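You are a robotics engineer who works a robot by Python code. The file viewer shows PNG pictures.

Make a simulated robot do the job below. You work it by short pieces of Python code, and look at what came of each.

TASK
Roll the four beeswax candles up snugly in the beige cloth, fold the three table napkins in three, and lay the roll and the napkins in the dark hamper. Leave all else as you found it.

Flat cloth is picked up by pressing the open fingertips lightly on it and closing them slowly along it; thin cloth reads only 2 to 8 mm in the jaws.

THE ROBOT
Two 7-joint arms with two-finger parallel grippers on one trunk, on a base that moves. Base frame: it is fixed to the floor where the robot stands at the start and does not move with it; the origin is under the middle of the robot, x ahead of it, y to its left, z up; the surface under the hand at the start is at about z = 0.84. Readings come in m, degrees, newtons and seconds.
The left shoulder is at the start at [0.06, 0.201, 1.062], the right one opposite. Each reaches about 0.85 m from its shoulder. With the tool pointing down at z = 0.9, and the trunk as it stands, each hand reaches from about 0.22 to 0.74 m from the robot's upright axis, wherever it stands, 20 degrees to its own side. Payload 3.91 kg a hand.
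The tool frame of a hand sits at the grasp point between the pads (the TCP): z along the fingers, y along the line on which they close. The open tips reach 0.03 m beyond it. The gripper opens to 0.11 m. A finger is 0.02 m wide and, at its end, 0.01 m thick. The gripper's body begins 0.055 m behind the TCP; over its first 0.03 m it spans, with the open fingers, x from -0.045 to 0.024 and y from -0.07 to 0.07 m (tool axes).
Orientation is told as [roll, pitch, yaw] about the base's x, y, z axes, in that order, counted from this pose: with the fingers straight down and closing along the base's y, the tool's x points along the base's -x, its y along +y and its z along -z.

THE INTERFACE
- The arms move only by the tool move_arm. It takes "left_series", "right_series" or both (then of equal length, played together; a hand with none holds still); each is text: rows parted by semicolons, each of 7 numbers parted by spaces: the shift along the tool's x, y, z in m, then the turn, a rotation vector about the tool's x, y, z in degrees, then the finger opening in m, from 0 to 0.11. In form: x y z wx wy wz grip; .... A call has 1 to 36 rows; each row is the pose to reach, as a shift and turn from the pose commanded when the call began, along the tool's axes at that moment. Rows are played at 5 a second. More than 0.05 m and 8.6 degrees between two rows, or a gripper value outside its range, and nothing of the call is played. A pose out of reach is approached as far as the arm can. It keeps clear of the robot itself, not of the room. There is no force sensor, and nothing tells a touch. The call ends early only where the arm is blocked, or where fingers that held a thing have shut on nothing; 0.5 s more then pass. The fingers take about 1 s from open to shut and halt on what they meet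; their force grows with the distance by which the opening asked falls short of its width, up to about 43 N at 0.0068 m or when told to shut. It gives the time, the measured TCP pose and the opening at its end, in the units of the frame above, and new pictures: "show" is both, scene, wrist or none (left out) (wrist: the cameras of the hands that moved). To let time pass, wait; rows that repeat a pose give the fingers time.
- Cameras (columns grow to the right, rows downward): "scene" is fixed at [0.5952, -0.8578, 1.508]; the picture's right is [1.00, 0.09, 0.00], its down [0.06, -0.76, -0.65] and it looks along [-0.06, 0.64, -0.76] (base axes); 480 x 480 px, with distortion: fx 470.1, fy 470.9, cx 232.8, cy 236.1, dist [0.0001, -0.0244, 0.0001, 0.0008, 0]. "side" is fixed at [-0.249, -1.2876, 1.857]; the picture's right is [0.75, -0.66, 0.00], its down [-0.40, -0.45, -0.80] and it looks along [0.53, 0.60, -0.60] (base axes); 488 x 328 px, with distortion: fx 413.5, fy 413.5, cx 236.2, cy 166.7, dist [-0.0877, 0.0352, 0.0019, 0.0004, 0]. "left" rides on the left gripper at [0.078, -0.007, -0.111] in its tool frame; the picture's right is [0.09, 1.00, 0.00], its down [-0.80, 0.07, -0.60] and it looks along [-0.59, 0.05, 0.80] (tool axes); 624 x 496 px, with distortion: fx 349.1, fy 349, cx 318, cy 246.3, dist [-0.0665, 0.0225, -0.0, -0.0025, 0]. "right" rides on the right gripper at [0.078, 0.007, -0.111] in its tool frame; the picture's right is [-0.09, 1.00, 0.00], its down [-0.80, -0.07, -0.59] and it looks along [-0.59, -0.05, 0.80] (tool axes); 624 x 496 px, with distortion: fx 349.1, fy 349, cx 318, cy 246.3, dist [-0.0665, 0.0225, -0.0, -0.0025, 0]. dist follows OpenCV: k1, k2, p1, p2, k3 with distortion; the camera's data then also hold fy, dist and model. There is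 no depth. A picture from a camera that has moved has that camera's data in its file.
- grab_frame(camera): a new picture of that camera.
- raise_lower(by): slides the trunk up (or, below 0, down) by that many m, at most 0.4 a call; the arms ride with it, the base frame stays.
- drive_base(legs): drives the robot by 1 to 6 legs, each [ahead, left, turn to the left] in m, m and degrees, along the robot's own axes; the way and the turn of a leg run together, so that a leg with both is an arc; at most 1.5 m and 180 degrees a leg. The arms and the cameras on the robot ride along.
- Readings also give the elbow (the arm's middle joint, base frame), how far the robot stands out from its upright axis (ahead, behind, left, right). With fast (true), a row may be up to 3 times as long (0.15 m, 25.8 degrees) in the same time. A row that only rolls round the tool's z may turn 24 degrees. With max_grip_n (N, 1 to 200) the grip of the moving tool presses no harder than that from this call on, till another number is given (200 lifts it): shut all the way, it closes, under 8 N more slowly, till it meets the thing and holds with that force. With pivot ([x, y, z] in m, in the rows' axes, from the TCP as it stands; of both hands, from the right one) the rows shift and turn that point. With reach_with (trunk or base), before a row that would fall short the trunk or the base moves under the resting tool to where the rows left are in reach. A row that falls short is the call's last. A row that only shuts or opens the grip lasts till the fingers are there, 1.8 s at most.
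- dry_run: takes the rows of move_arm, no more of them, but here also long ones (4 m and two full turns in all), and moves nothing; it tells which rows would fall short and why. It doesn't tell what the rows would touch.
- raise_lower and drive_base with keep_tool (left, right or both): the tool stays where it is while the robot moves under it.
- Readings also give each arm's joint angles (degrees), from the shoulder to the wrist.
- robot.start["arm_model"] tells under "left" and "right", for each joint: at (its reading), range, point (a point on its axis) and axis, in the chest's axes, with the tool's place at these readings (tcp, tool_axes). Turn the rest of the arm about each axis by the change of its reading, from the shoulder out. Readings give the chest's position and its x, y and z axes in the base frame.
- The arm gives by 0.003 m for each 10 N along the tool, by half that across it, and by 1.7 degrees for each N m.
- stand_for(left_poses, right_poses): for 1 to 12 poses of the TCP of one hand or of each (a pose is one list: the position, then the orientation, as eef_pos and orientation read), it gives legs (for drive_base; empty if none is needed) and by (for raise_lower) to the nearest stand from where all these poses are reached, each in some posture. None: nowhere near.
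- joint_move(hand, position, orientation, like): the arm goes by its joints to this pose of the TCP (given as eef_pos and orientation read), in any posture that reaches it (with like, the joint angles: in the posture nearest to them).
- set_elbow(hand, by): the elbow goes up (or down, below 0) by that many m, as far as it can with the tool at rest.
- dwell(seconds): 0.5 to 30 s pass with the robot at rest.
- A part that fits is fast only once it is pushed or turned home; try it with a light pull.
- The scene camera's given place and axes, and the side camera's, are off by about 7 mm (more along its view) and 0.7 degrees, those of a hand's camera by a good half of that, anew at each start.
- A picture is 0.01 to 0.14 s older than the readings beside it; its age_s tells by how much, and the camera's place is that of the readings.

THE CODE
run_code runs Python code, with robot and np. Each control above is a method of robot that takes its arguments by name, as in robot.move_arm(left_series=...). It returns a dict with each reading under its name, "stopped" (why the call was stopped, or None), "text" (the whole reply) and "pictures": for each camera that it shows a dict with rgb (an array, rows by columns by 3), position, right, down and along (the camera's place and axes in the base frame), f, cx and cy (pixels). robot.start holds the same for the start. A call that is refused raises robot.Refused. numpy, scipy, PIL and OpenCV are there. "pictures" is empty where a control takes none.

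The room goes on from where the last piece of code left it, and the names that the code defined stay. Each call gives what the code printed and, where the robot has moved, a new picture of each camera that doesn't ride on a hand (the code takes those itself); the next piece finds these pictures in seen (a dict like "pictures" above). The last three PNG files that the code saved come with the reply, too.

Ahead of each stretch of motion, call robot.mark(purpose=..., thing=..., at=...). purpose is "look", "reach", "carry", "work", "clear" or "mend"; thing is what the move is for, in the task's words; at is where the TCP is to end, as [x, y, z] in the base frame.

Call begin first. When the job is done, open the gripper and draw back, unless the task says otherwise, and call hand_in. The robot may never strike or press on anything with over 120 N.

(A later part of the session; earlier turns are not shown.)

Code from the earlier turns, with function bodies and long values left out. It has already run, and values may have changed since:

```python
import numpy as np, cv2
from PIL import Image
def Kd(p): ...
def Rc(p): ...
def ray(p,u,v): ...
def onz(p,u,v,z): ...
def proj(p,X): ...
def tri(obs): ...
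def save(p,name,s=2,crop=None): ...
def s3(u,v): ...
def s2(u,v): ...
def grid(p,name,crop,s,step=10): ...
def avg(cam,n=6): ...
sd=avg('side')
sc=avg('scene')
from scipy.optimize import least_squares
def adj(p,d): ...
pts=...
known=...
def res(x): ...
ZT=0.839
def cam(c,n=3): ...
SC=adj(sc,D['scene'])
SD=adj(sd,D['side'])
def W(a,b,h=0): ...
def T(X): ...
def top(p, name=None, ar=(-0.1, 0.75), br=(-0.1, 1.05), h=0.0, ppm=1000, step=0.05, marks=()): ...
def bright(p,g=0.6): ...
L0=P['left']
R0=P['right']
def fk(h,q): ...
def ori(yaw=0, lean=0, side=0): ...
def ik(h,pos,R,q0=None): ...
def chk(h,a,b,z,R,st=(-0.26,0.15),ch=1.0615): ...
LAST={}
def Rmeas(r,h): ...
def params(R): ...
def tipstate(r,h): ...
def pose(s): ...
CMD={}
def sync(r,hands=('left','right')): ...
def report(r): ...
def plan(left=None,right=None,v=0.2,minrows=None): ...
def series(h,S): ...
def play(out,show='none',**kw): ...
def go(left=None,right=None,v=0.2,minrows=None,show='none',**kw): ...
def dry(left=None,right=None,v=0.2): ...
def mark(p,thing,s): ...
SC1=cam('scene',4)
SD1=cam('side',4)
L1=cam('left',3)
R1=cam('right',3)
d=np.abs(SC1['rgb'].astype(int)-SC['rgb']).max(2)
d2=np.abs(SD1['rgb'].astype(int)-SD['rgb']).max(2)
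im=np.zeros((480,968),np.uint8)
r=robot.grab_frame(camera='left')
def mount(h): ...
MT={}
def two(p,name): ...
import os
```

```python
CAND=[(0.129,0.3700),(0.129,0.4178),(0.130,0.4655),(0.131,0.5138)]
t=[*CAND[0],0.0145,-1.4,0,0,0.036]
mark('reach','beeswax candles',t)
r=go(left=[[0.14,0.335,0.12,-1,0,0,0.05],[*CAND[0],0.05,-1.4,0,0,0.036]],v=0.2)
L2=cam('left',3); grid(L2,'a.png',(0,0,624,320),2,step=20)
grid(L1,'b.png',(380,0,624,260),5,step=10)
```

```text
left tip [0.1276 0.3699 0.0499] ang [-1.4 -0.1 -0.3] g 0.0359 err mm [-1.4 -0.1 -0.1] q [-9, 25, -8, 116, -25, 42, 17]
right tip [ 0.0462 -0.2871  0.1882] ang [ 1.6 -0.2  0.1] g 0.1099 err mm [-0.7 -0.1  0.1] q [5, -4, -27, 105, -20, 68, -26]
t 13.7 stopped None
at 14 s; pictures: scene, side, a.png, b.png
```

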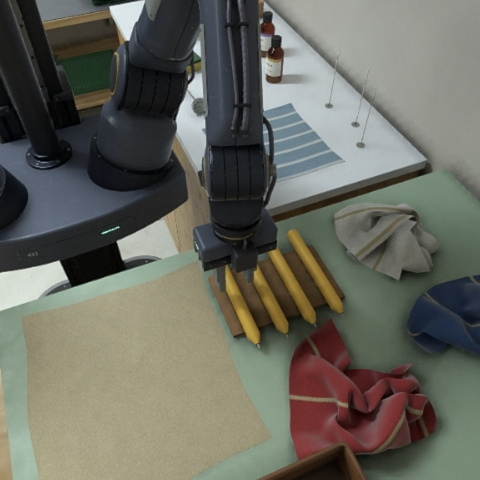

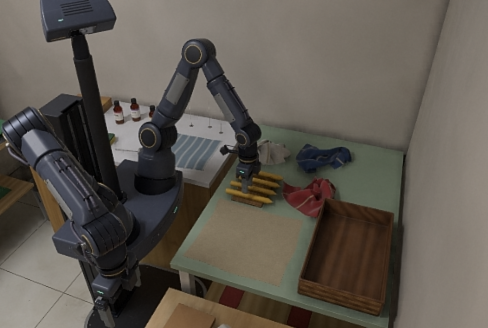

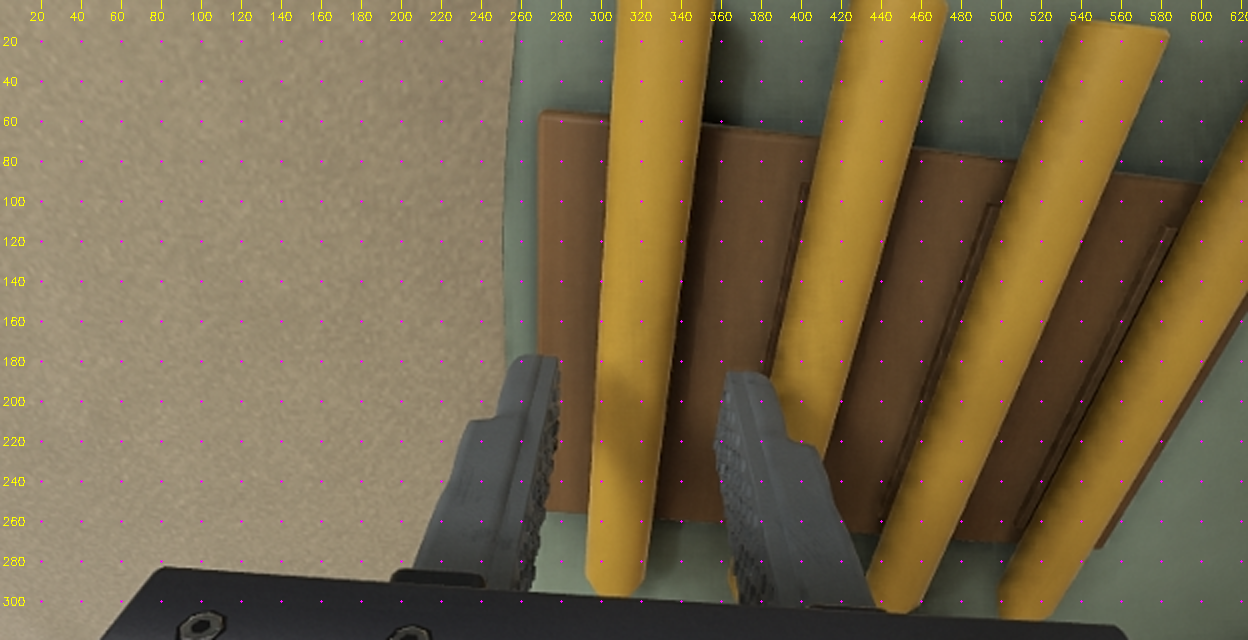

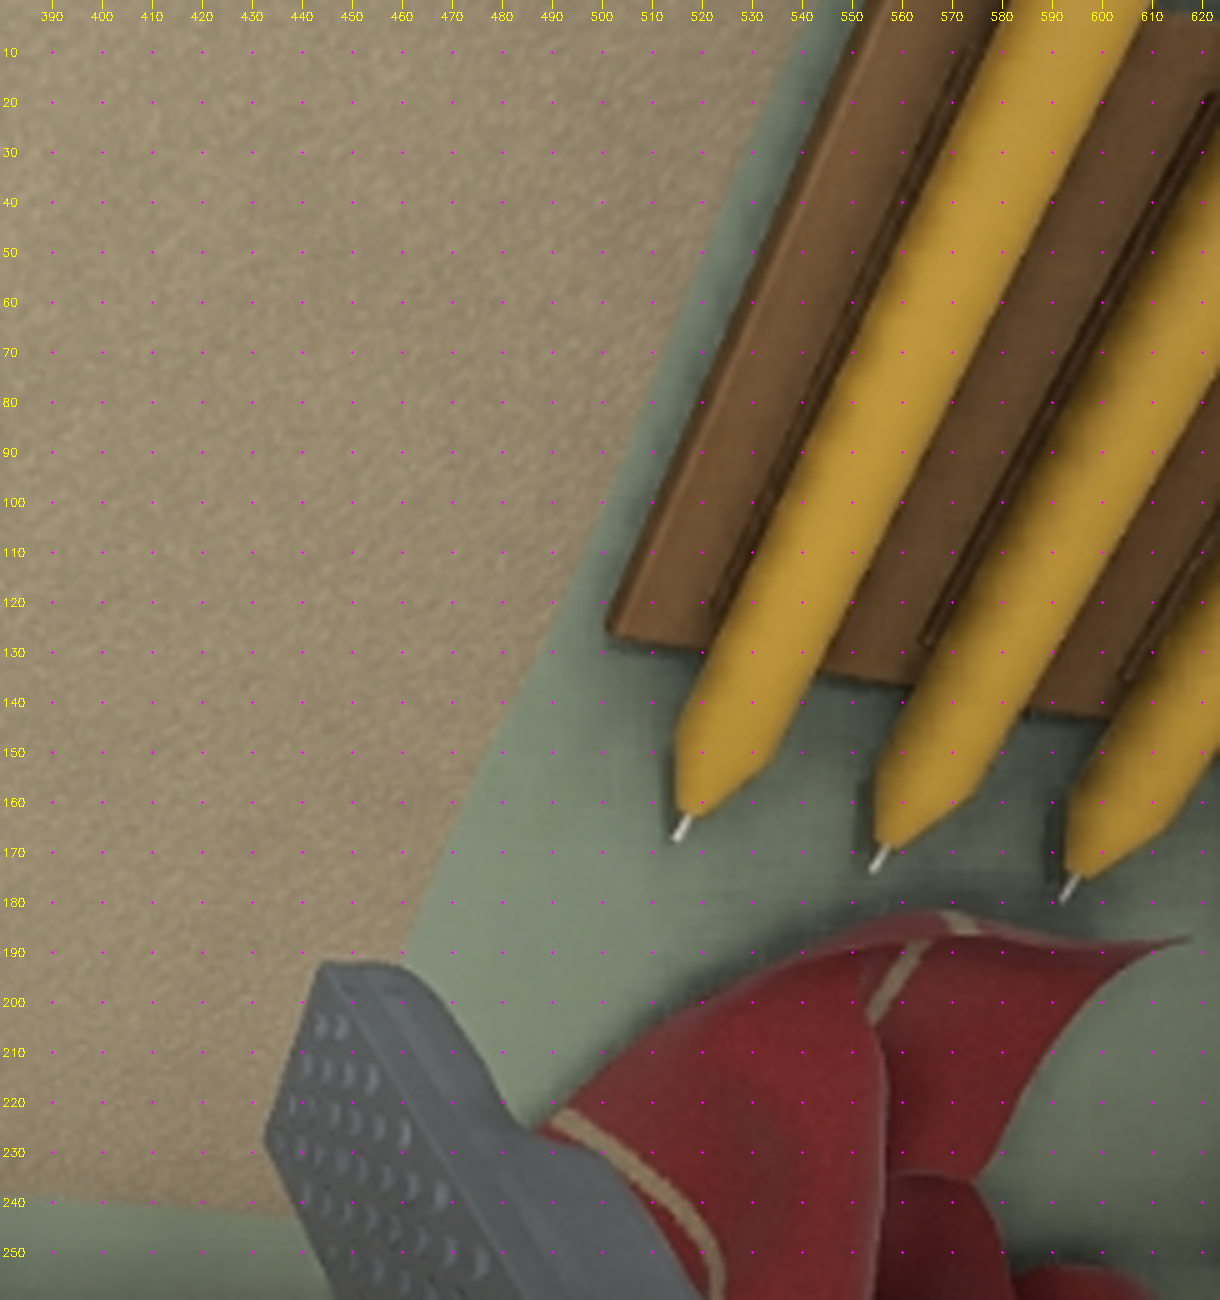

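```python
def hp(im):
    g=cv2.cvtColor(im,cv2.COLOR_RGB2GRAY).astype(np.float32); return cv2.GaussianBlur(g,(0,0),1.2)-cv2.GaussianBlur(g,(0,0),5)
def matches(p,q,ar,br,ppm=1500,w=24,s=16,thr=0.5):
    A=hp(top(p,None,ar,br,0,ppm,0)); B=hp(top(q,None,ar,br,0,ppm,0)); out=[]
    for y in range(w+s,A.shape[0]-w-s,40):
        for x in range(w+s,A.shape[1]-w-s,40):
            t=A[y-w:y+w,x-w:x+w]
            if t.std()<0.3 or t.std()>4: continue
            m=cv2.matchTemplate(B[y-w-s:y+w+s,x-w-s:x+w+s],t,cv2.TM_CCOEFF_NORMED); _,mx,_,(i,j)=cv2.minMaxLoc(m)
            if mx<thr or not(0<i<2*s and 0<j<2*s): continue
            di=(m[j,i-1]-m[j,i+1])/(2*(m[j,i-1]-2*mx+m[j,i+1])); dj=(m[j-1,i]-m[j+1,i])/(2*(m[j-1,i]-2*mx+m[j+1,i]))
            f=lambda x,y:W(ar[1]-y/ppm,br[1]-x/ppm)
            u=proj(p,f(x,y))[0]; v=proj(q,f(x+i-s+di,y+j-s+dj))[0]
            if min(u.min(),v.min())>5: out.append((u,v,mx))
    return out
m12=matches(L1,L2,(0.04,0.35),(0.04,0.33)); m10=matches(L1,R0,(0.04,0.35),(0.04,0.33))
print(len(m12),len(m10),np.mean([m[2] for m in m12]),np.mean([m[2] for m in m10]))
def adjc(p,d):   # offset in the camera's own axes
    R=Rc(p); return adj(p,np.r_[R.T@d[:3],R.T@d[3:]])
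views={'sc':(sc,'scene'),'sd':(sd,'side'),'l':(L0,'left'),'r':(R0,'right'),'l1':(L1,'left'),'l2':(L2,'left')}
pts2={k:dict(v) for k,v in pts.items()}
pts2['b1'].update(l2=(269,54.5),z='b')
pts2['b2']=dict(l1=(502.5,127),sc=s3(700,1005),z='b')
pts2['b3']=dict(l2=(550,273.5),sc=s3(1034,888),z='b')
pts2['c4']=dict(l1=(209.7,218.7),sd=(279,286),z='g')
pts2['w1']=dict(l1=(514.7,167.5),sc=s3(778,1045),z='c'); pts2['w2']=dict(l1=(554,173.5),sc=s3(866,1011),z='c'); pts2['w3']=dict(l1=(592,179.7),sc=s3(948,981),z='c')
for i,(u,v,m) in enumerate(m12[::2]): pts2['m%d'%i]=dict(l1=u,l2=v,z='g')
for i,(u,v,m) in enumerate(m10[::2]): pts2['n%d'%i]=dict(l1=u,r=v,z='g')
tips={'left':[([0.01,-0.055,0.03],(194,172)),([-0.01,-0.055,0.03],(199,210)),([0.01,0.055,0.03],(443.7,191.7)),([-0.01,0.055,0.03],(432,227.5))],
      'right':[([0.01,-0.055,0.03],(188.3,189)),([-0.01,-0.055,0.03],(200.7,225.5)),([0.01,0.055,0.03],(443.7,169.5)),([-0.01,0.055,0.03],(438.5,208.5))]}
for h,s_ in (('left',1),('right',-1)): MT[h]['position']=np.array([0.078,-0.007*s_,-0.111])
kinds=['scene','side','left','right']; vn=list(views); names=list(pts2); zi=dict(w=0,g=1,c=2,b=3)
X0=np.array([tri([(views[c][0],*pts2[n][c]) for c in vn if c in pts2[n]])[0] for n in names])
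obs={c:([j for j,n in enumerate(names) if c in pts2[n]],np.array([pts2[n][c] for n in names if c in pts2[n]])) for c in vn}
zj=[j for j,n in enumerate(names) if pts2[n]['z']]; zk=[zi[pts2[names[j]]['z']] for j in zj]
def res(x):
    out=[];dd={k:x[6*i:6*i+6] for i,k in enumerate(kinds)}; pv=x[24:48].reshape(4,6); zz=x[48:52]; X=x[52:].reshape(-1,3)
    for k in kinds:
        s=1 if k in('scene','side') else .55; out+=[dd[k][:3]/(np.array([.005,.005,.008])*s),dd[k][3:]/(np.radians(.5)*s)]
    out.append((pv/np.array([.0007]*3+[.0012]*3)).ravel())
    C={}
    for i,c in enumerate(vn):
        p,k=views[c]; C[c]=adjc(p,dd[k]+(pv[i-2] if i>=2 else 0)); out.append(((proj(C[c],X[obs[c][0]])-obs[c][1])/0.6).ravel())
    out.append((X[zj,2]-zz[zk])/0.0007)
    for c,Xk,uv in known: out.append((proj(C[c],Xk)[0]-uv)/1.5)
    for h in tips:
        m=adjc(MT[h],dd[h]); out.append(((proj(m,[t[0] for t in tips[h]])-np.array([t[1] for t in tips[h]]))/1.0).ravel())
    return np.concatenate(out)
s=least_squares(res,np.r_[np.zeros(48),.818,.84,.859,.848,X0.ravel()],loss='soft_l1',x_scale=0.001,max_nfev=40)
print(s.cost,len(s.fun)); print(np.round(s.x[:48].reshape(8,6)*[1000,1000,1000,57.3,57.3,57.3],2)); print(s.x[48:52]-ZT)
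print(np.sqrt(np.diag(np.linalg.inv(s.jac.T@s.jac)))[48:52])
DC={k:s.x[6*i:6*i+6] for i,k in enumerate(kinds)}
def cam(c,n=3): return adjc(avg(c,n),DC[c])
SC=adjc(sc,DC['scene']);SD=adjc(sd,DC['side']);L2c=adjc(L2,DC['left'])
top(L2c,'a.png',ar=(0.02,0.24),br=(0.32,0.56),h=s.x[50]-ZT,ppm=4000,step=0.01);
```

```text
16 38 0.8533623926341534 0.6893570705464012
24.125903887026716 349
[[-9.75 -2.85 -1.16 -0.69 -0.33 -0.33]
 [-1.81 -3.96 -1.51  0.02  0.01  0.31]
 [ 0.03 -0.61  2.48 -0.12 -0.27  0.16]
 [ 0.18 -0.64  5.52 -0.36  0.14 -0.03]
 [ 0.09 -0.17 -0.01  0.01 -0.    0.02]
 [ 0.05  0.35 -0.11 -0.02  0.01  0.  ]
 [ 0.14  0.15  0.31 -0.02  0.    0.  ]
 [-0.13 -0.22 -0.17  0.01 -0.01 -0.01]]
[-0.022463    0.00015158  0.01834557  0.00664646]
[0.0017457  0.00116263 0.00128731 0.00154491]
at 14 s; pictures: a.png
```

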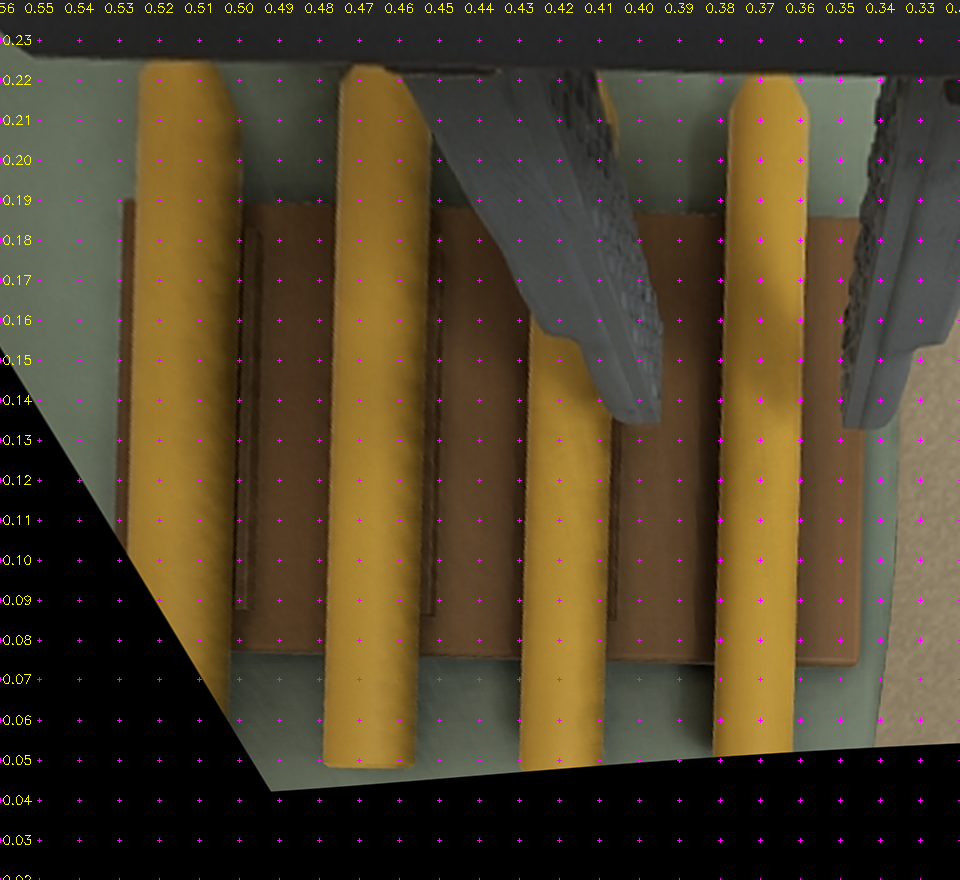

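```python
CAND=[(0.133,0.3697),(0.133,0.4173),(0.134,0.4655),(0.135,0.5135)]
t=[*CAND[0],0.013,-1.4,0,0,0.036]
mark('reach','beeswax candles',t)
go(left=[t],v=0.1)
r=go(left=[t[:6]+[0.0]],max_grip_n=10)
if 0.015<r['left_grip_width']<0.023:
    e=[0.263,0.183,0.0058,-90.7,0,0,0]
    mark('carry','beeswax candles',e)
    r=go(left=[[*CAND[0],0.05,-1.4,0,0,0],[0.21,0.26,0.07,-50,0,0,0],[0.263,0.183,0.03,-90.7,0,0,0],e],v=[0.12,0.2,0.2,0.05])
save(cam('left',2),'a.png',1.5)
```

```text
left tip [0.1316 0.3699 0.0132] ang [-1.3 -0.2 -0.3] g 0.0359 err mm [-1.4  0.2  0.2] q [-7, 31, -9, 116, -26, 36, 18]
right tip [ 0.0461 -0.2872  0.1882] ang [ 1.6 -0.2  0.1] g 0.1099 err mm [-0.8 -0.2  0.1] q [5, -4, -27, 105, -20, 68, -26]
t 14.5 stopped None
left tip [0.1317 0.3698 0.0138] ang [-1.4  0.1 -0. ] g 0.0193 err mm [-1.3  0.1  0.8] q [-8, 31, -10, 117, -27, 35, 19]
right tip [ 0.0461 -0.2873  0.1882] ang [ 1.6 -0.2  0.1] g 0.1099 err mm [-0.8 -0.2  0.1] q [5, -4, -27, 105, -20, 68, -26]
t 16.0 stopped None
left tip [0.2624 0.1827 0.0066] ang [-90.7  -0.   -0. ] g 0.0189 err mm [-0.6 -0.3  0.8] q [-12, 58, 14, 80, -37, 57, -48]
right tip [ 0.0463 -0.2878  0.188 ] ang [ 1.6 -0.2  0.1] g 0.1099 err mm [-0.6 -0.7 -0.1] q [5, -4, -27, 105, -20, 68, -26]
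t 20.3 stopped None
at 20 s; pictures: scene, side, a.png
```

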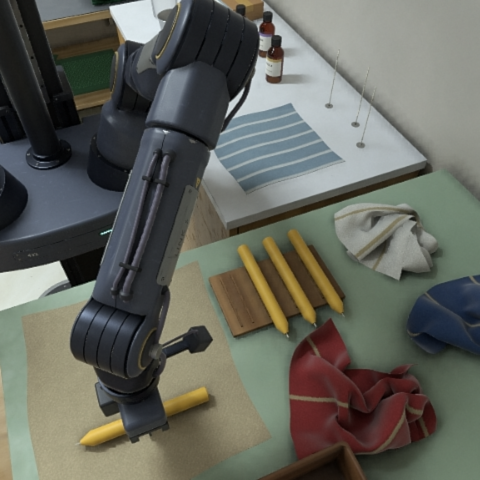

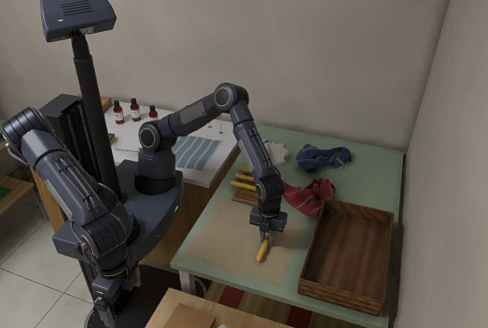

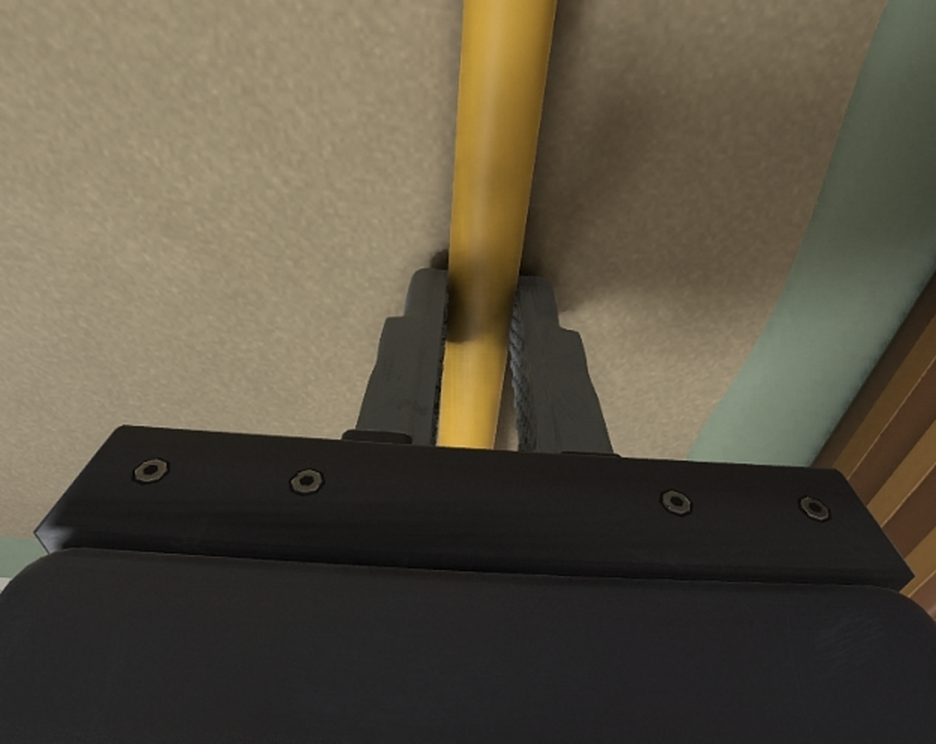

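```python
def st(h,**k):
    s=CMD[h].copy()
    for n,v in k.items(): s[['a','b','h','yaw','lean','side','g'].index(n)]=v
    return s
mark('clear','beeswax candles',st('left',h=0.04))
r=go(left=[st('left',g=0.027)],minrows=2)
save(cam('left',1),'a.png',1.2)
a0=CMD['left'][0]
t=[*CAND[1],0.013,-1.4,0,0,0.036]
mark('reach','beeswax candles',t)
r=go(left=[st('left',h=0.035),[0.21,0.29,0.07,-50,0,0,0.036],[*CAND[1],0.045,-1.4,0,0,0.036],t],v=[0.1,0.2,0.2,0.1])
top(cam('scene'),'b.png',ar=(0.0,0.4),br=(0.0,0.56),h=0.011,ppm=2000,step=0.02);
```

```text
Traceback (most recent call last):
  File "code16", line 6, in <module>
    mark('clear','beeswax candles',st('left',h=0.04))
                                   ~~^^^^^^^^^^^^^^^
TypeError: st() got multiple values for argument 'h'
at 20 s; pictures: none, as the robot has not moved
```

```python
def st(hand,**k):
    s=CMD[hand].copy()
    for n,v in k.items(): s[['a','b','h','yaw','lean','side','g'].index(n)]=v
    return s
mark('clear','beeswax candles',st('left',h=0.04))
r=go(left=[st('left',g=0.027)],minrows=2)
save(cam('left',1),'a.png',1.2)
t=[*CAND[1],0.013,-1.4,0,0,0.036]
mark('reach','beeswax candles',t)
r=go(left=[st('left',h=0.035),[0.21,0.29,0.07,-50,0,0,0.036],[*CAND[1],0.045,-1.4,0,0,0.036],t],v=[0.1,0.2,0.2,0.1])
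top(cam('scene'),'b.png',ar=(0.0,0.4),br=(0.0,0.56),h=0.011,ppm=2000,step=0.02);
```

```text
left tip [0.2618 0.1834 0.006 ] ang [-90.7  -0.   -0. ] g 0.0269 err mm [-1.2  0.4  0.2] q [-12, 58, 14, 80, -37, 57, -48]
right tip [ 0.0462 -0.2877  0.188 ] ang [ 1.6 -0.2  0.1] g 0.1099 err mm [-0.7 -0.6 -0.1] q [5, -4, -27, 105, -20, 68, -26]
t 21.7 stopped None
left tip [0.1317 0.418  0.0128] ang [-1.5 -0.  -0.2] g 0.035 err mm [-1.3  0.7 -0.2] q [-1, 29, -11, 115, -26, 36, 10]
right tip [ 0.0463 -0.287   0.1882] ang [ 1.7 -0.2  0.1] g 0.1099 err mm [-0.5  0.1  0.1] q [5, -4, -27, 105, -20, 68, -26]
t 25.6 stopped None
at 26 s; pictures: scene, side, a.png, b.png
```

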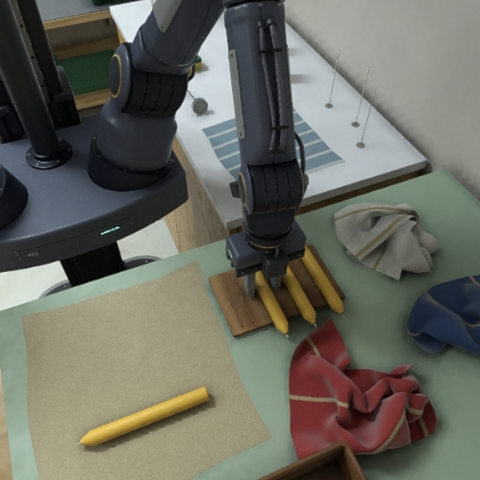

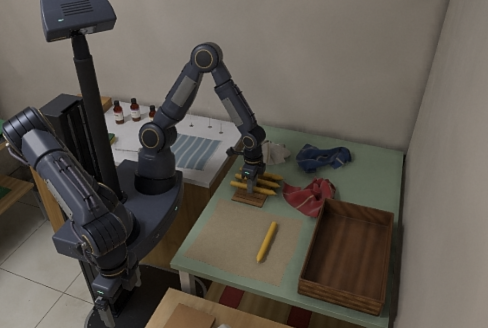

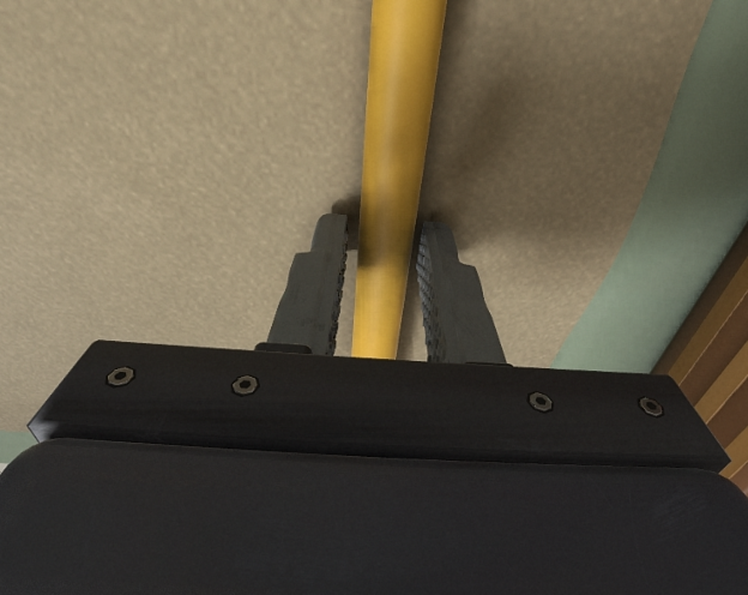

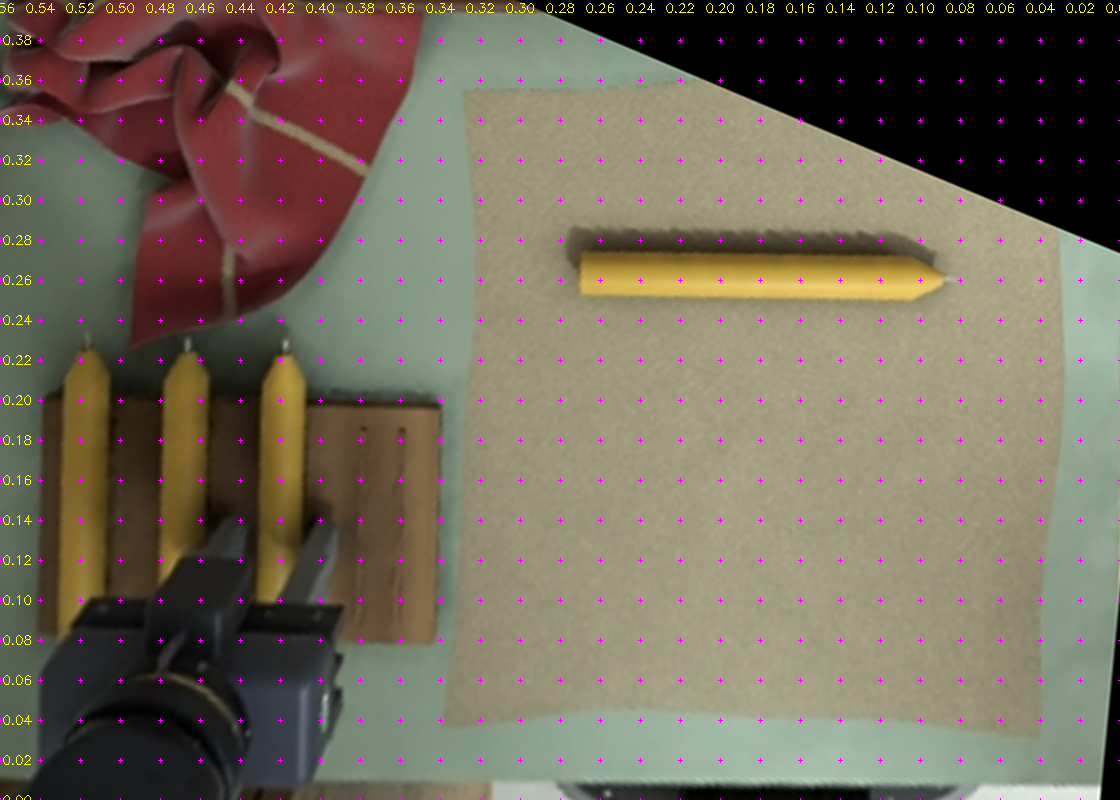

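```python
def carry_candle(i,a,hh=0.0058):
    r=go(left=[st('left',g=0)],max_grip_n=10)
    assert 0.015<r['left_grip_width']<0.023
    e=[a,0.183,hh,-90.7,0,0,0]
    mark('carry','beeswax candles',e)
    return go(left=[[*CAND[i],0.05,-1.4,0,0,0],[(a+0.133)/2,0.29,0.075,-50,0,0,0],[a,0.183,hh+0.03,-90.7,0,0,0],e],v=[0.12,0.2,0.2,0.05])
def next_candle(i):
    mark('clear','beeswax candles',st('left',h=0.04))
    go(left=[st('left',g=0.025)],minrows=2)
    t=[*CAND[i],0.013,-1.4,0,0,0.036]
    mark('reach','beeswax candles',t)
    return go(left=[st('left',h=0.035),[0.19,0.31,0.07,-50,0,0,0.036],[*CAND[i],0.045,-1.4,0,0,0.036],t],v=[0.1,0.2,0.2,0.1])
carry_candle(1,0.229); save(cam('left',1),'a.png',1.2)
next_candle(2)
top(cam('scene'),'b.png',ar=(0.1,0.4),br=(0.0,0.36),h=0.011,ppm=2000,step=0.02);
```

```text
left tip [0.1313 0.4184 0.0137] ang [-1.5 -0.2 -0.1] g 0.0191 err mm [-1.7  1.1  0.7] q [-1, 29, -11, 115, -25, 36, 9]
right tip [ 0.0462 -0.2871  0.1882] ang [ 1.6 -0.2  0.1] g 0.1099 err mm [-0.7 -0.1  0.1] q [5, -4, -27, 105, -20, 68, -26]
t 27.4 stopped None
left tip [0.2279 0.1834 0.0063] ang [-90.8   0.1  -0.1] g 0.0191 err mm [-1.1  0.4  0.5] q [-13, 54, 14, 88, -38, 53, -43]
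right tip [ 0.0462 -0.2877  0.188 ] ang [ 1.6 -0.2  0.1] g 0.1099 err mm [-0.7 -0.6 -0.1] q [5, -4, -27, 105, -20, 68, -26]
t 31.9 stopped None
left tip [0.2278 0.183  0.0065] ang [-90.8  -0.   -0. ] g 0.0251 err mm [-1.2 -0.   0.7] q [-13, 54, 14, 88, -38, 53, -43]
right tip [ 0.0462 -0.2877  0.188 ] ang [ 1.6 -0.2  0.1] g 0.1099 err mm [-0.7 -0.6 -0.1] q [5, -4, -27, 105, -20, 68, -26]
t 32.6 stopped None
left tip [0.1327 0.4662 0.0138] ang [-1.4 -0.1 -0.2] g 0.0361 err mm [-1.3  0.7  0.8] q [7, 28, -10, 112, -24, 37, 1]
right tip [ 0.0461 -0.287   0.1883] ang [ 1.6 -0.2  0.1] g 0.1099 err mm [-0.8  0.1  0.2] q [5, -4, -27, 105, -20, 68, -26]
t 37.3 stopped None
at 37 s; pictures: scene, side, a.png, b.png
```

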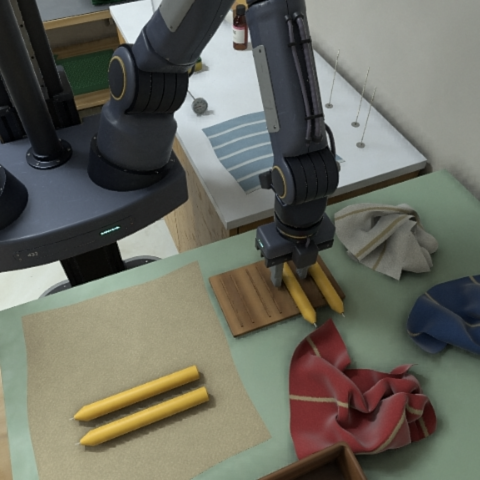

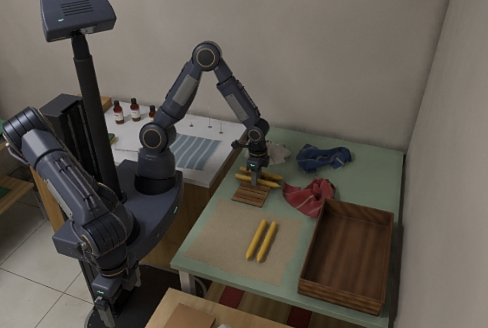

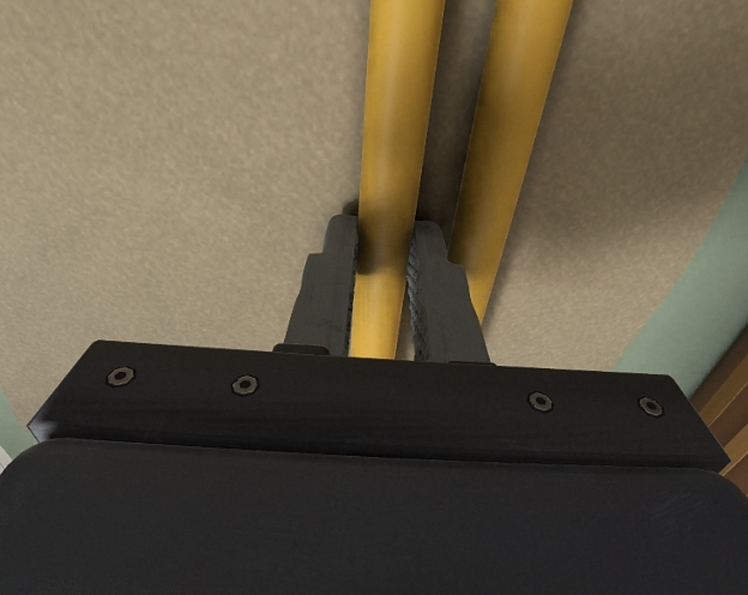

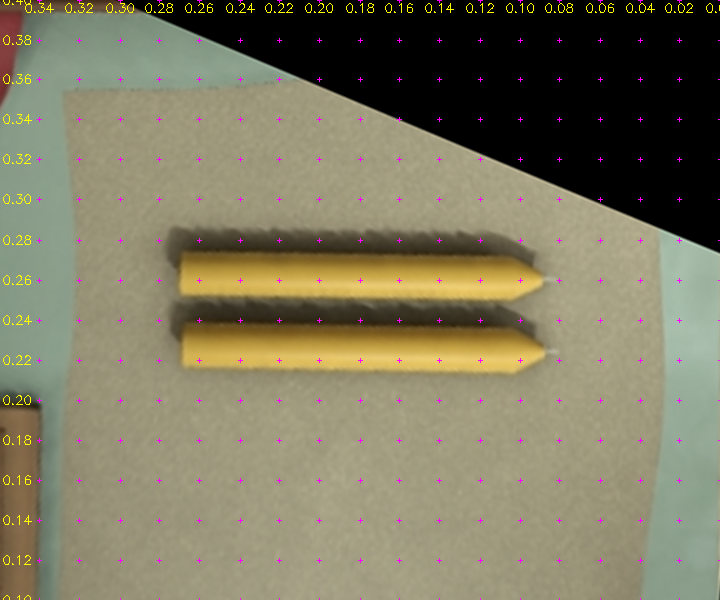

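```python
carry_candle(2,0.1935)
mark('clear','beeswax candles',st('left',h=0.03))
go(left=[st('left',g=0.025)],minrows=2)
t=[0.228,0.183,0.004,-90.7,0,0,0.106]
mark('reach','beeswax candles',t)
go(left=[st('left',h=0.03),[0.222,0.183,0.036,-90.7,0,0,0.1],[0.228,0.183,0.027,-90.7,0,0,0.106]],v=0.1,minrows=[2,3,2])
save(cam('left',1),'a.png',1.2)
top(cam('left'),'b.png',ar=(0.14,0.32),br=(0.1,0.3),h=0.011,ppm=4000,step=0.01);
```

```text
left tip [0.1332 0.4657 0.0137] ang [-1.5  0.   0.1] g 0.0191 err mm [-0.8  0.2  0.7] q [6, 28, -10, 112, -25, 37, 1]
right tip [ 0.0461 -0.287   0.1883] ang [ 1.6 -0.2  0.1] g 0.1099 err mm [-0.8  0.1  0.2] q [5, -4, -27, 105, -20, 68, -26]
t 39.1 stopped None
left tip [0.1924 0.183  0.0063] ang [-90.7  -0.   -0. ] g 0.0191 err mm [-1.1 -0.   0.5] q [-14, 51, 14, 96, -40, 50, -38]
right tip [ 0.0461 -0.2877  0.188 ] ang [ 1.6 -0.2  0.1] g 0.1099 err mm [-0.8 -0.6 -0.1] q [5, -4, -27, 105, -20, 68, -26]
t 43.7 stopped None
left tip [0.1918 0.1833 0.0061] ang [-90.7  -0.   -0. ] g 0.0251 err mm [-1.7  0.3  0.3] q [-14, 51, 14, 96, -40, 50, -38]
right tip [ 0.0462 -0.2877  0.188 ] ang [ 1.6 -0.2  0.1] g 0.1099 err mm [-0.7 -0.6 -0.1] q [5, -4, -27, 105, -20, 68, -26]
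t 45.3 stopped None
left tip [0.2265 0.1835 0.027 ] ang [-90.7  -0.   -0. ] g 0.1056 err mm [-1.5  0.5  0. ] q [-13, 52, 15, 88, -38, 56, -43]
right tip [ 0.0463 -0.2877  0.188 ] ang [ 1.6 -0.2  0.1] g 0.1099 err mm [-0.6 -0.6 -0.1] q [5, -4, -27, 105, -20, 68, -26]
t 47.1 stopped None
at 47 s; pictures: scene, side, a.png, b.png
```

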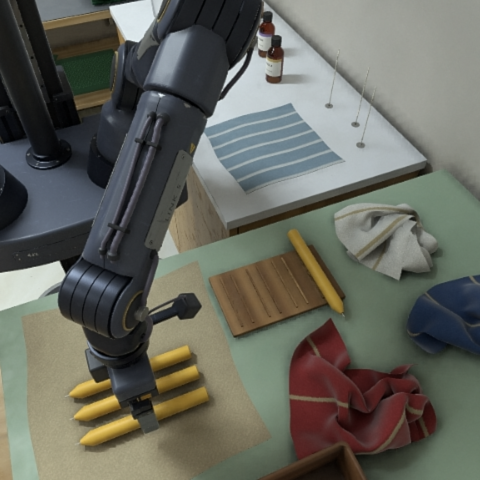

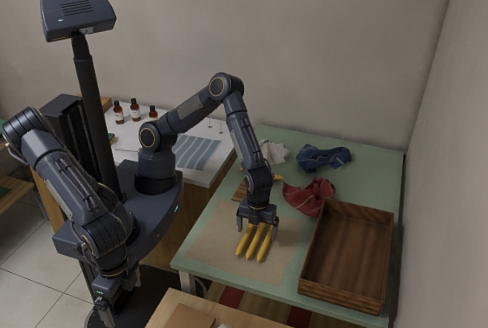

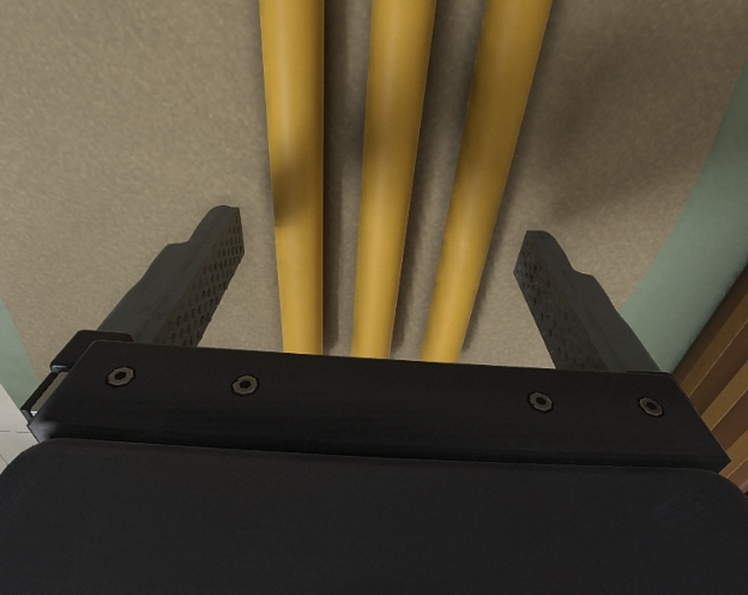

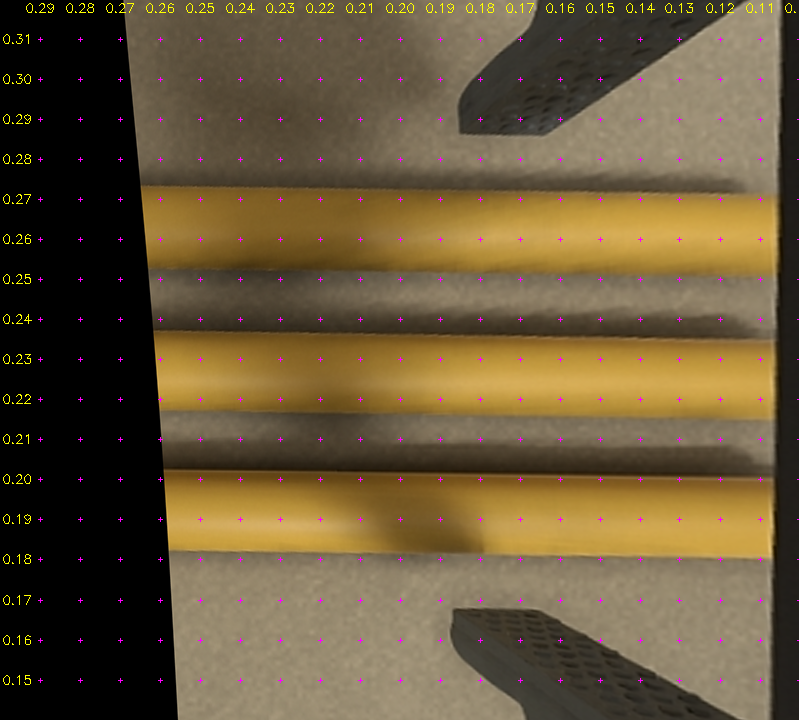

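```python
mark('work','beeswax candles',st('left',h=0.009))
go(left=[st('left',h=0.004,g=0.098),st('left',h=0.0085,g=0.0605)],v=0.06,minrows=[2,9],max_grip_n=10)
save(cam('left',1),'a.png',1.2)
top(cam('left'),'b.png',ar=(0.14,0.32),br=(0.1,0.3),h=0.011,ppm=4000,step=0.01);
```

```text
left tip [0.2272 0.1832 0.0089] ang [-90.6   0.1  -0.2] g 0.0607 err mm [-0.8  0.2  0.4] q [-12, 54, 14, 88, -38, 53, -43]
right tip [ 0.0462 -0.2877  0.188 ] ang [ 1.6 -0.2  0.1] g 0.1099 err mm [-0.7 -0.6 -0.1] q [5, -4, -27, 105, -20, 68, -26]
t 51.3 stopped None
at 51 s; pictures: scene, side, a.png, b.png
```

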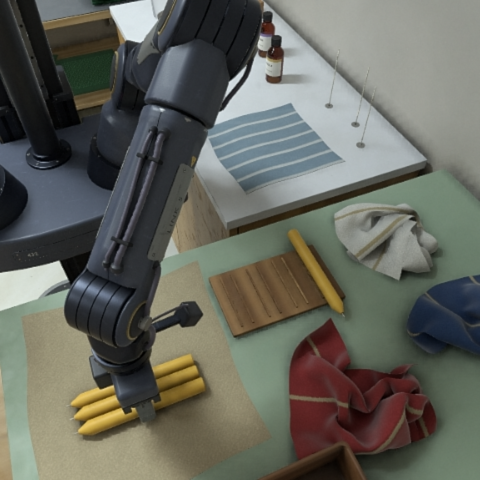

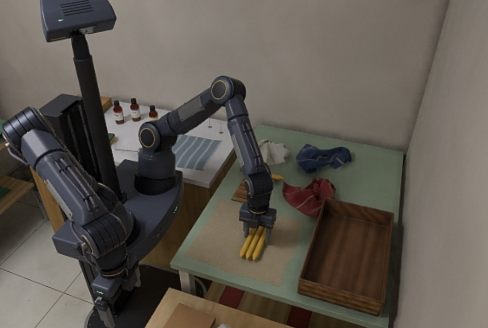

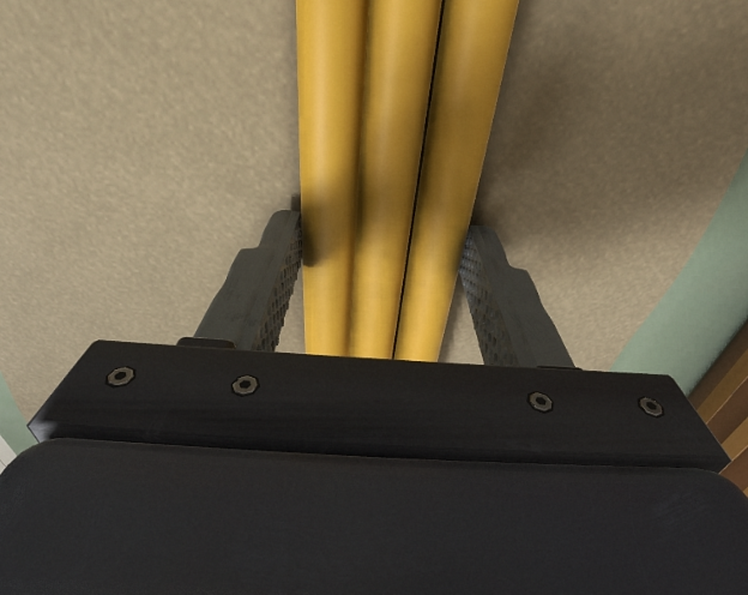

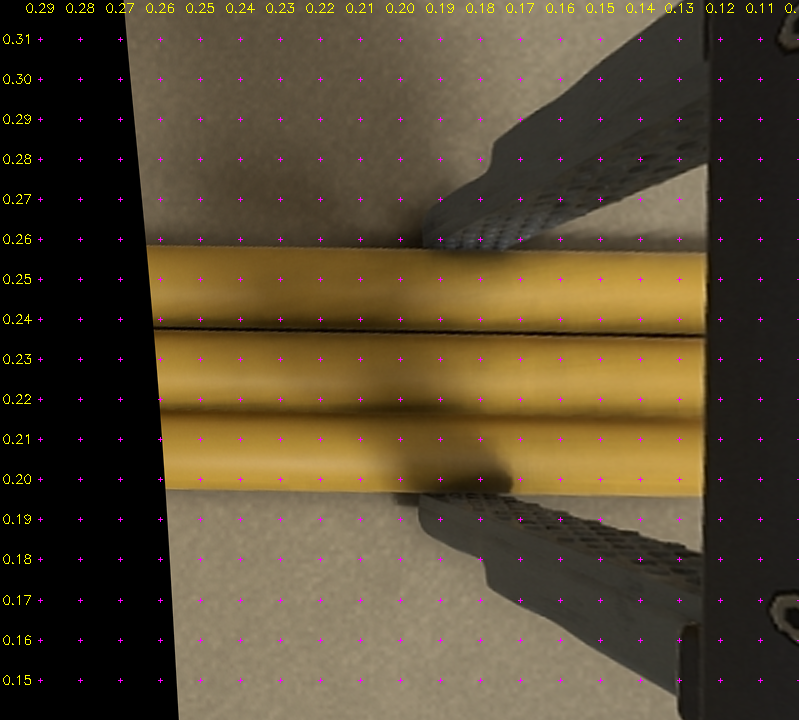

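```python
mark('clear','beeswax candles',st('left',h=0.04))
go(left=[st('left',g=0.068)],minrows=2)
t=[*CAND[3],0.0145,-1.4,0,0,0.036]
mark('reach','beeswax candles',t)
go(left=[st('left',h=0.037),[0.19,0.34,0.07,-50,0,0,0.045],[*CAND[3],0.05,-1.4,0,0,0.036],t],v=[0.1,0.2,0.2,0.1])
top(cam('scene'),'b.png',ar=(0.14,0.32),br=(0.05,0.3),h=0.011,ppm=4000,step=0.01);
save(cam('left',1),'a.png',1.5)
```

```text
left tip [0.2263 0.1832 0.0094] ang [-90.6  -0.   -0.1] g 0.0676 err mm [-1.7  0.2  0.9] q [-13, 54, 14, 88, -38, 53, -43]
right tip [ 0.0462 -0.2877  0.188 ] ang [ 1.6 -0.2  0.1] g 0.1099 err mm [-0.7 -0.6 -0.1] q [5, -4, -27, 105, -20, 68, -26]
t 51.9 stopped None
left tip [0.1345 0.5136 0.015 ] ang [-1.7 -0.1 -0.1] g 0.0354 err mm [-0.5  0.1  0.5] q [14, 27, -9, 108, -23, 39, -8]
right tip [ 0.0461 -0.2869  0.1883] ang [ 1.6 -0.2 -0. ] g 0.1099 err mm [-0.8  0.2  0.2] q [5, -4, -27, 105, -20, 68, -26]
t 56.5 stopped None
at 57 s; pictures: scene, side, b.png, a.png
```

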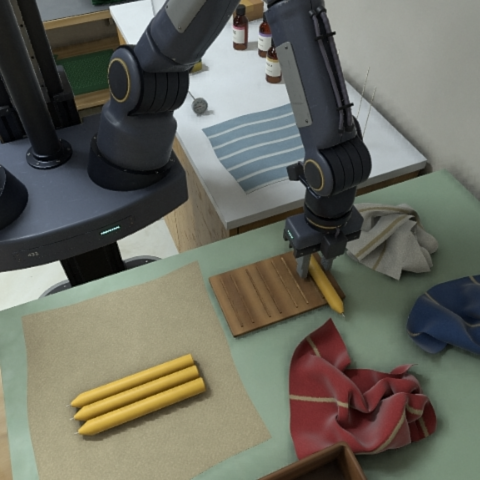

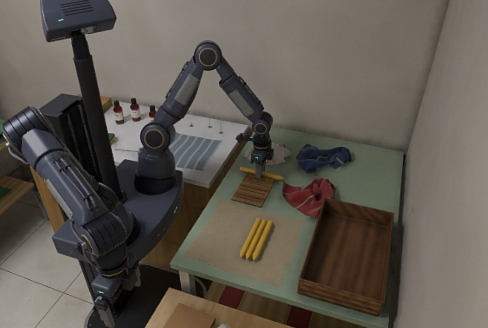

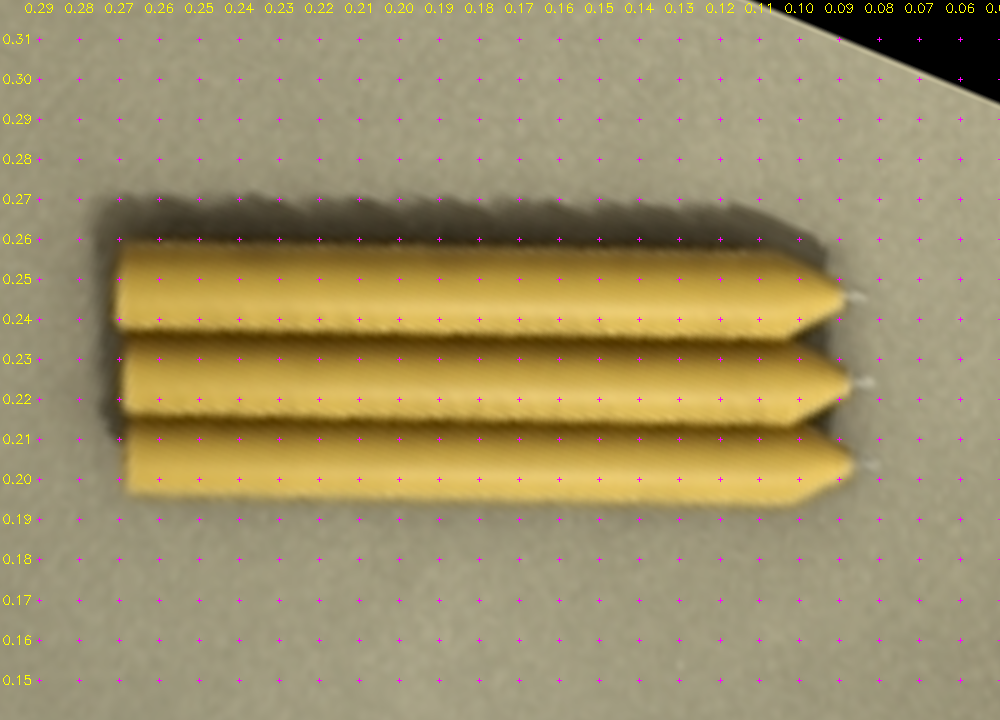

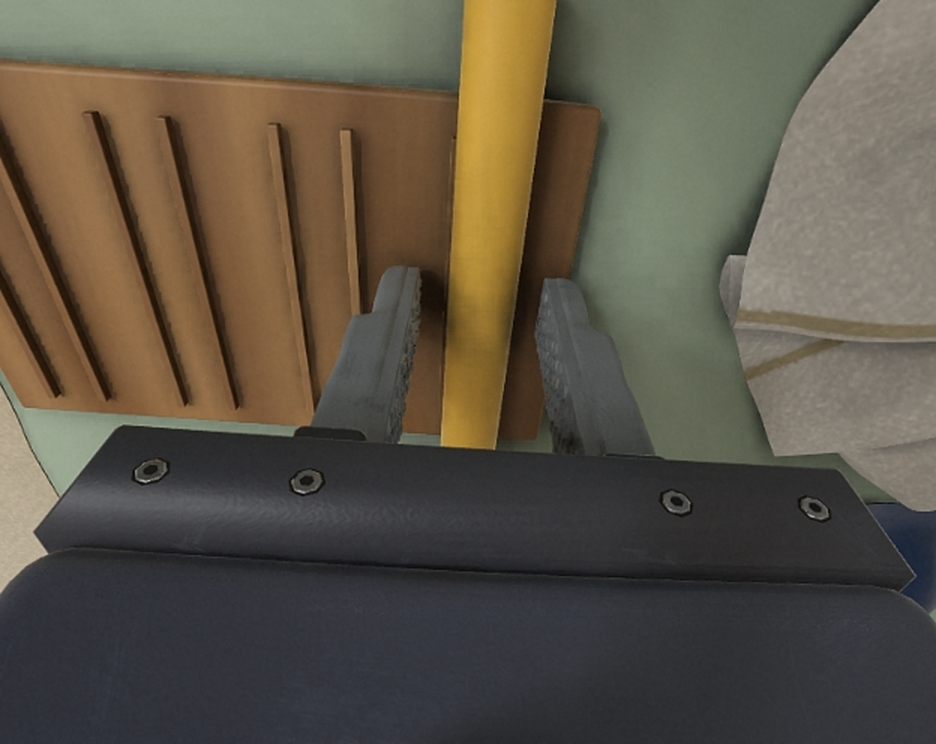

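```python
carry_candle(3,0.2375,0.0245)
save(cam('left',1),'a.png',1.2)
top(cam('left'),'b.png',ar=(0.14,0.32),br=(0.1,0.3),h=0.011,ppm=4000,step=0.01);
```

```text
left tip [0.1335 0.5133 0.0149] ang [-1.2 -0.  -0.2] g 0.0191 err mm [-1.5 -0.2  0.4] q [14, 27, -10, 108, -23, 39, -8]
right tip [ 0.0461 -0.2869  0.1883] ang [ 1.6 -0.2 -0. ] g 0.1099 err mm [-0.8  0.2  0.2] q [5, -4, -27, 105, -20, 68, -26]
t 58.1 stopped None
STOPPED time_s: 60.3
left_eef_pos: [0.5726, -0.4624, 0.941]
left_orientation: [0.0, 0.2, -89.9]
left_grip_width: 0.0009
left_joint angles: [-1.7, 25.9, -0.1, 108.3, -26.7, 49.7, -9.9]
left_elbow: [0.531, -0.228, 1.349]
right_eef_pos: [-0.0699, -0.6781, 1.0572]
right_orientation: [0.1, 0.2, -60.1]
right_grip_width: 0.1099
right_joint angles: [4.9, -3.6, -27.2, 105.3, -20.0, 68.2, -26.4]
right_elbow: [-0.088, -0.388, 1.379]
left joints allow a turn about the tool's z of: [180.0, -260.0]
trunk travel left (down, up): [-0.506, 0.084]
robot x, y, heading: [0.1667, -0.1951, -60.1]
stands out: [0.49, 0.29, 0.37, 0.52]
chest position: [0.1664, -0.1988, 1.0617]
chest axes: [[0.4976, -0.8674, -0.0013], [0.8674, 0.4976, 0.0004], [0.0003, -0.0014, 1.0]]
stopped in row 7 (left hand): the held thing left the tool; the commanded pose is now the measured one
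left tip [0.161  0.3807 0.072 ] ang [-28.2  -0.2   0.1] g 0.0009 err mm [-76.5 197.7  47.5] q [-2, 26, 0, 108, -27, 50, -10]
right tip [ 0.0461 -0.2872  0.1882] ang [ 1.6 -0.2  0.1] g 0.1099 err mm [-0.8 -0.2  0.1] q [5, -4, -27, 105, -20, 68, -26]
t 60.3 stopped stopped in row 7 (left hand): the held thing left the tool; the commanded pose is now the measured one
at 60 s; pictures: scene, side, a.png, b.png
```

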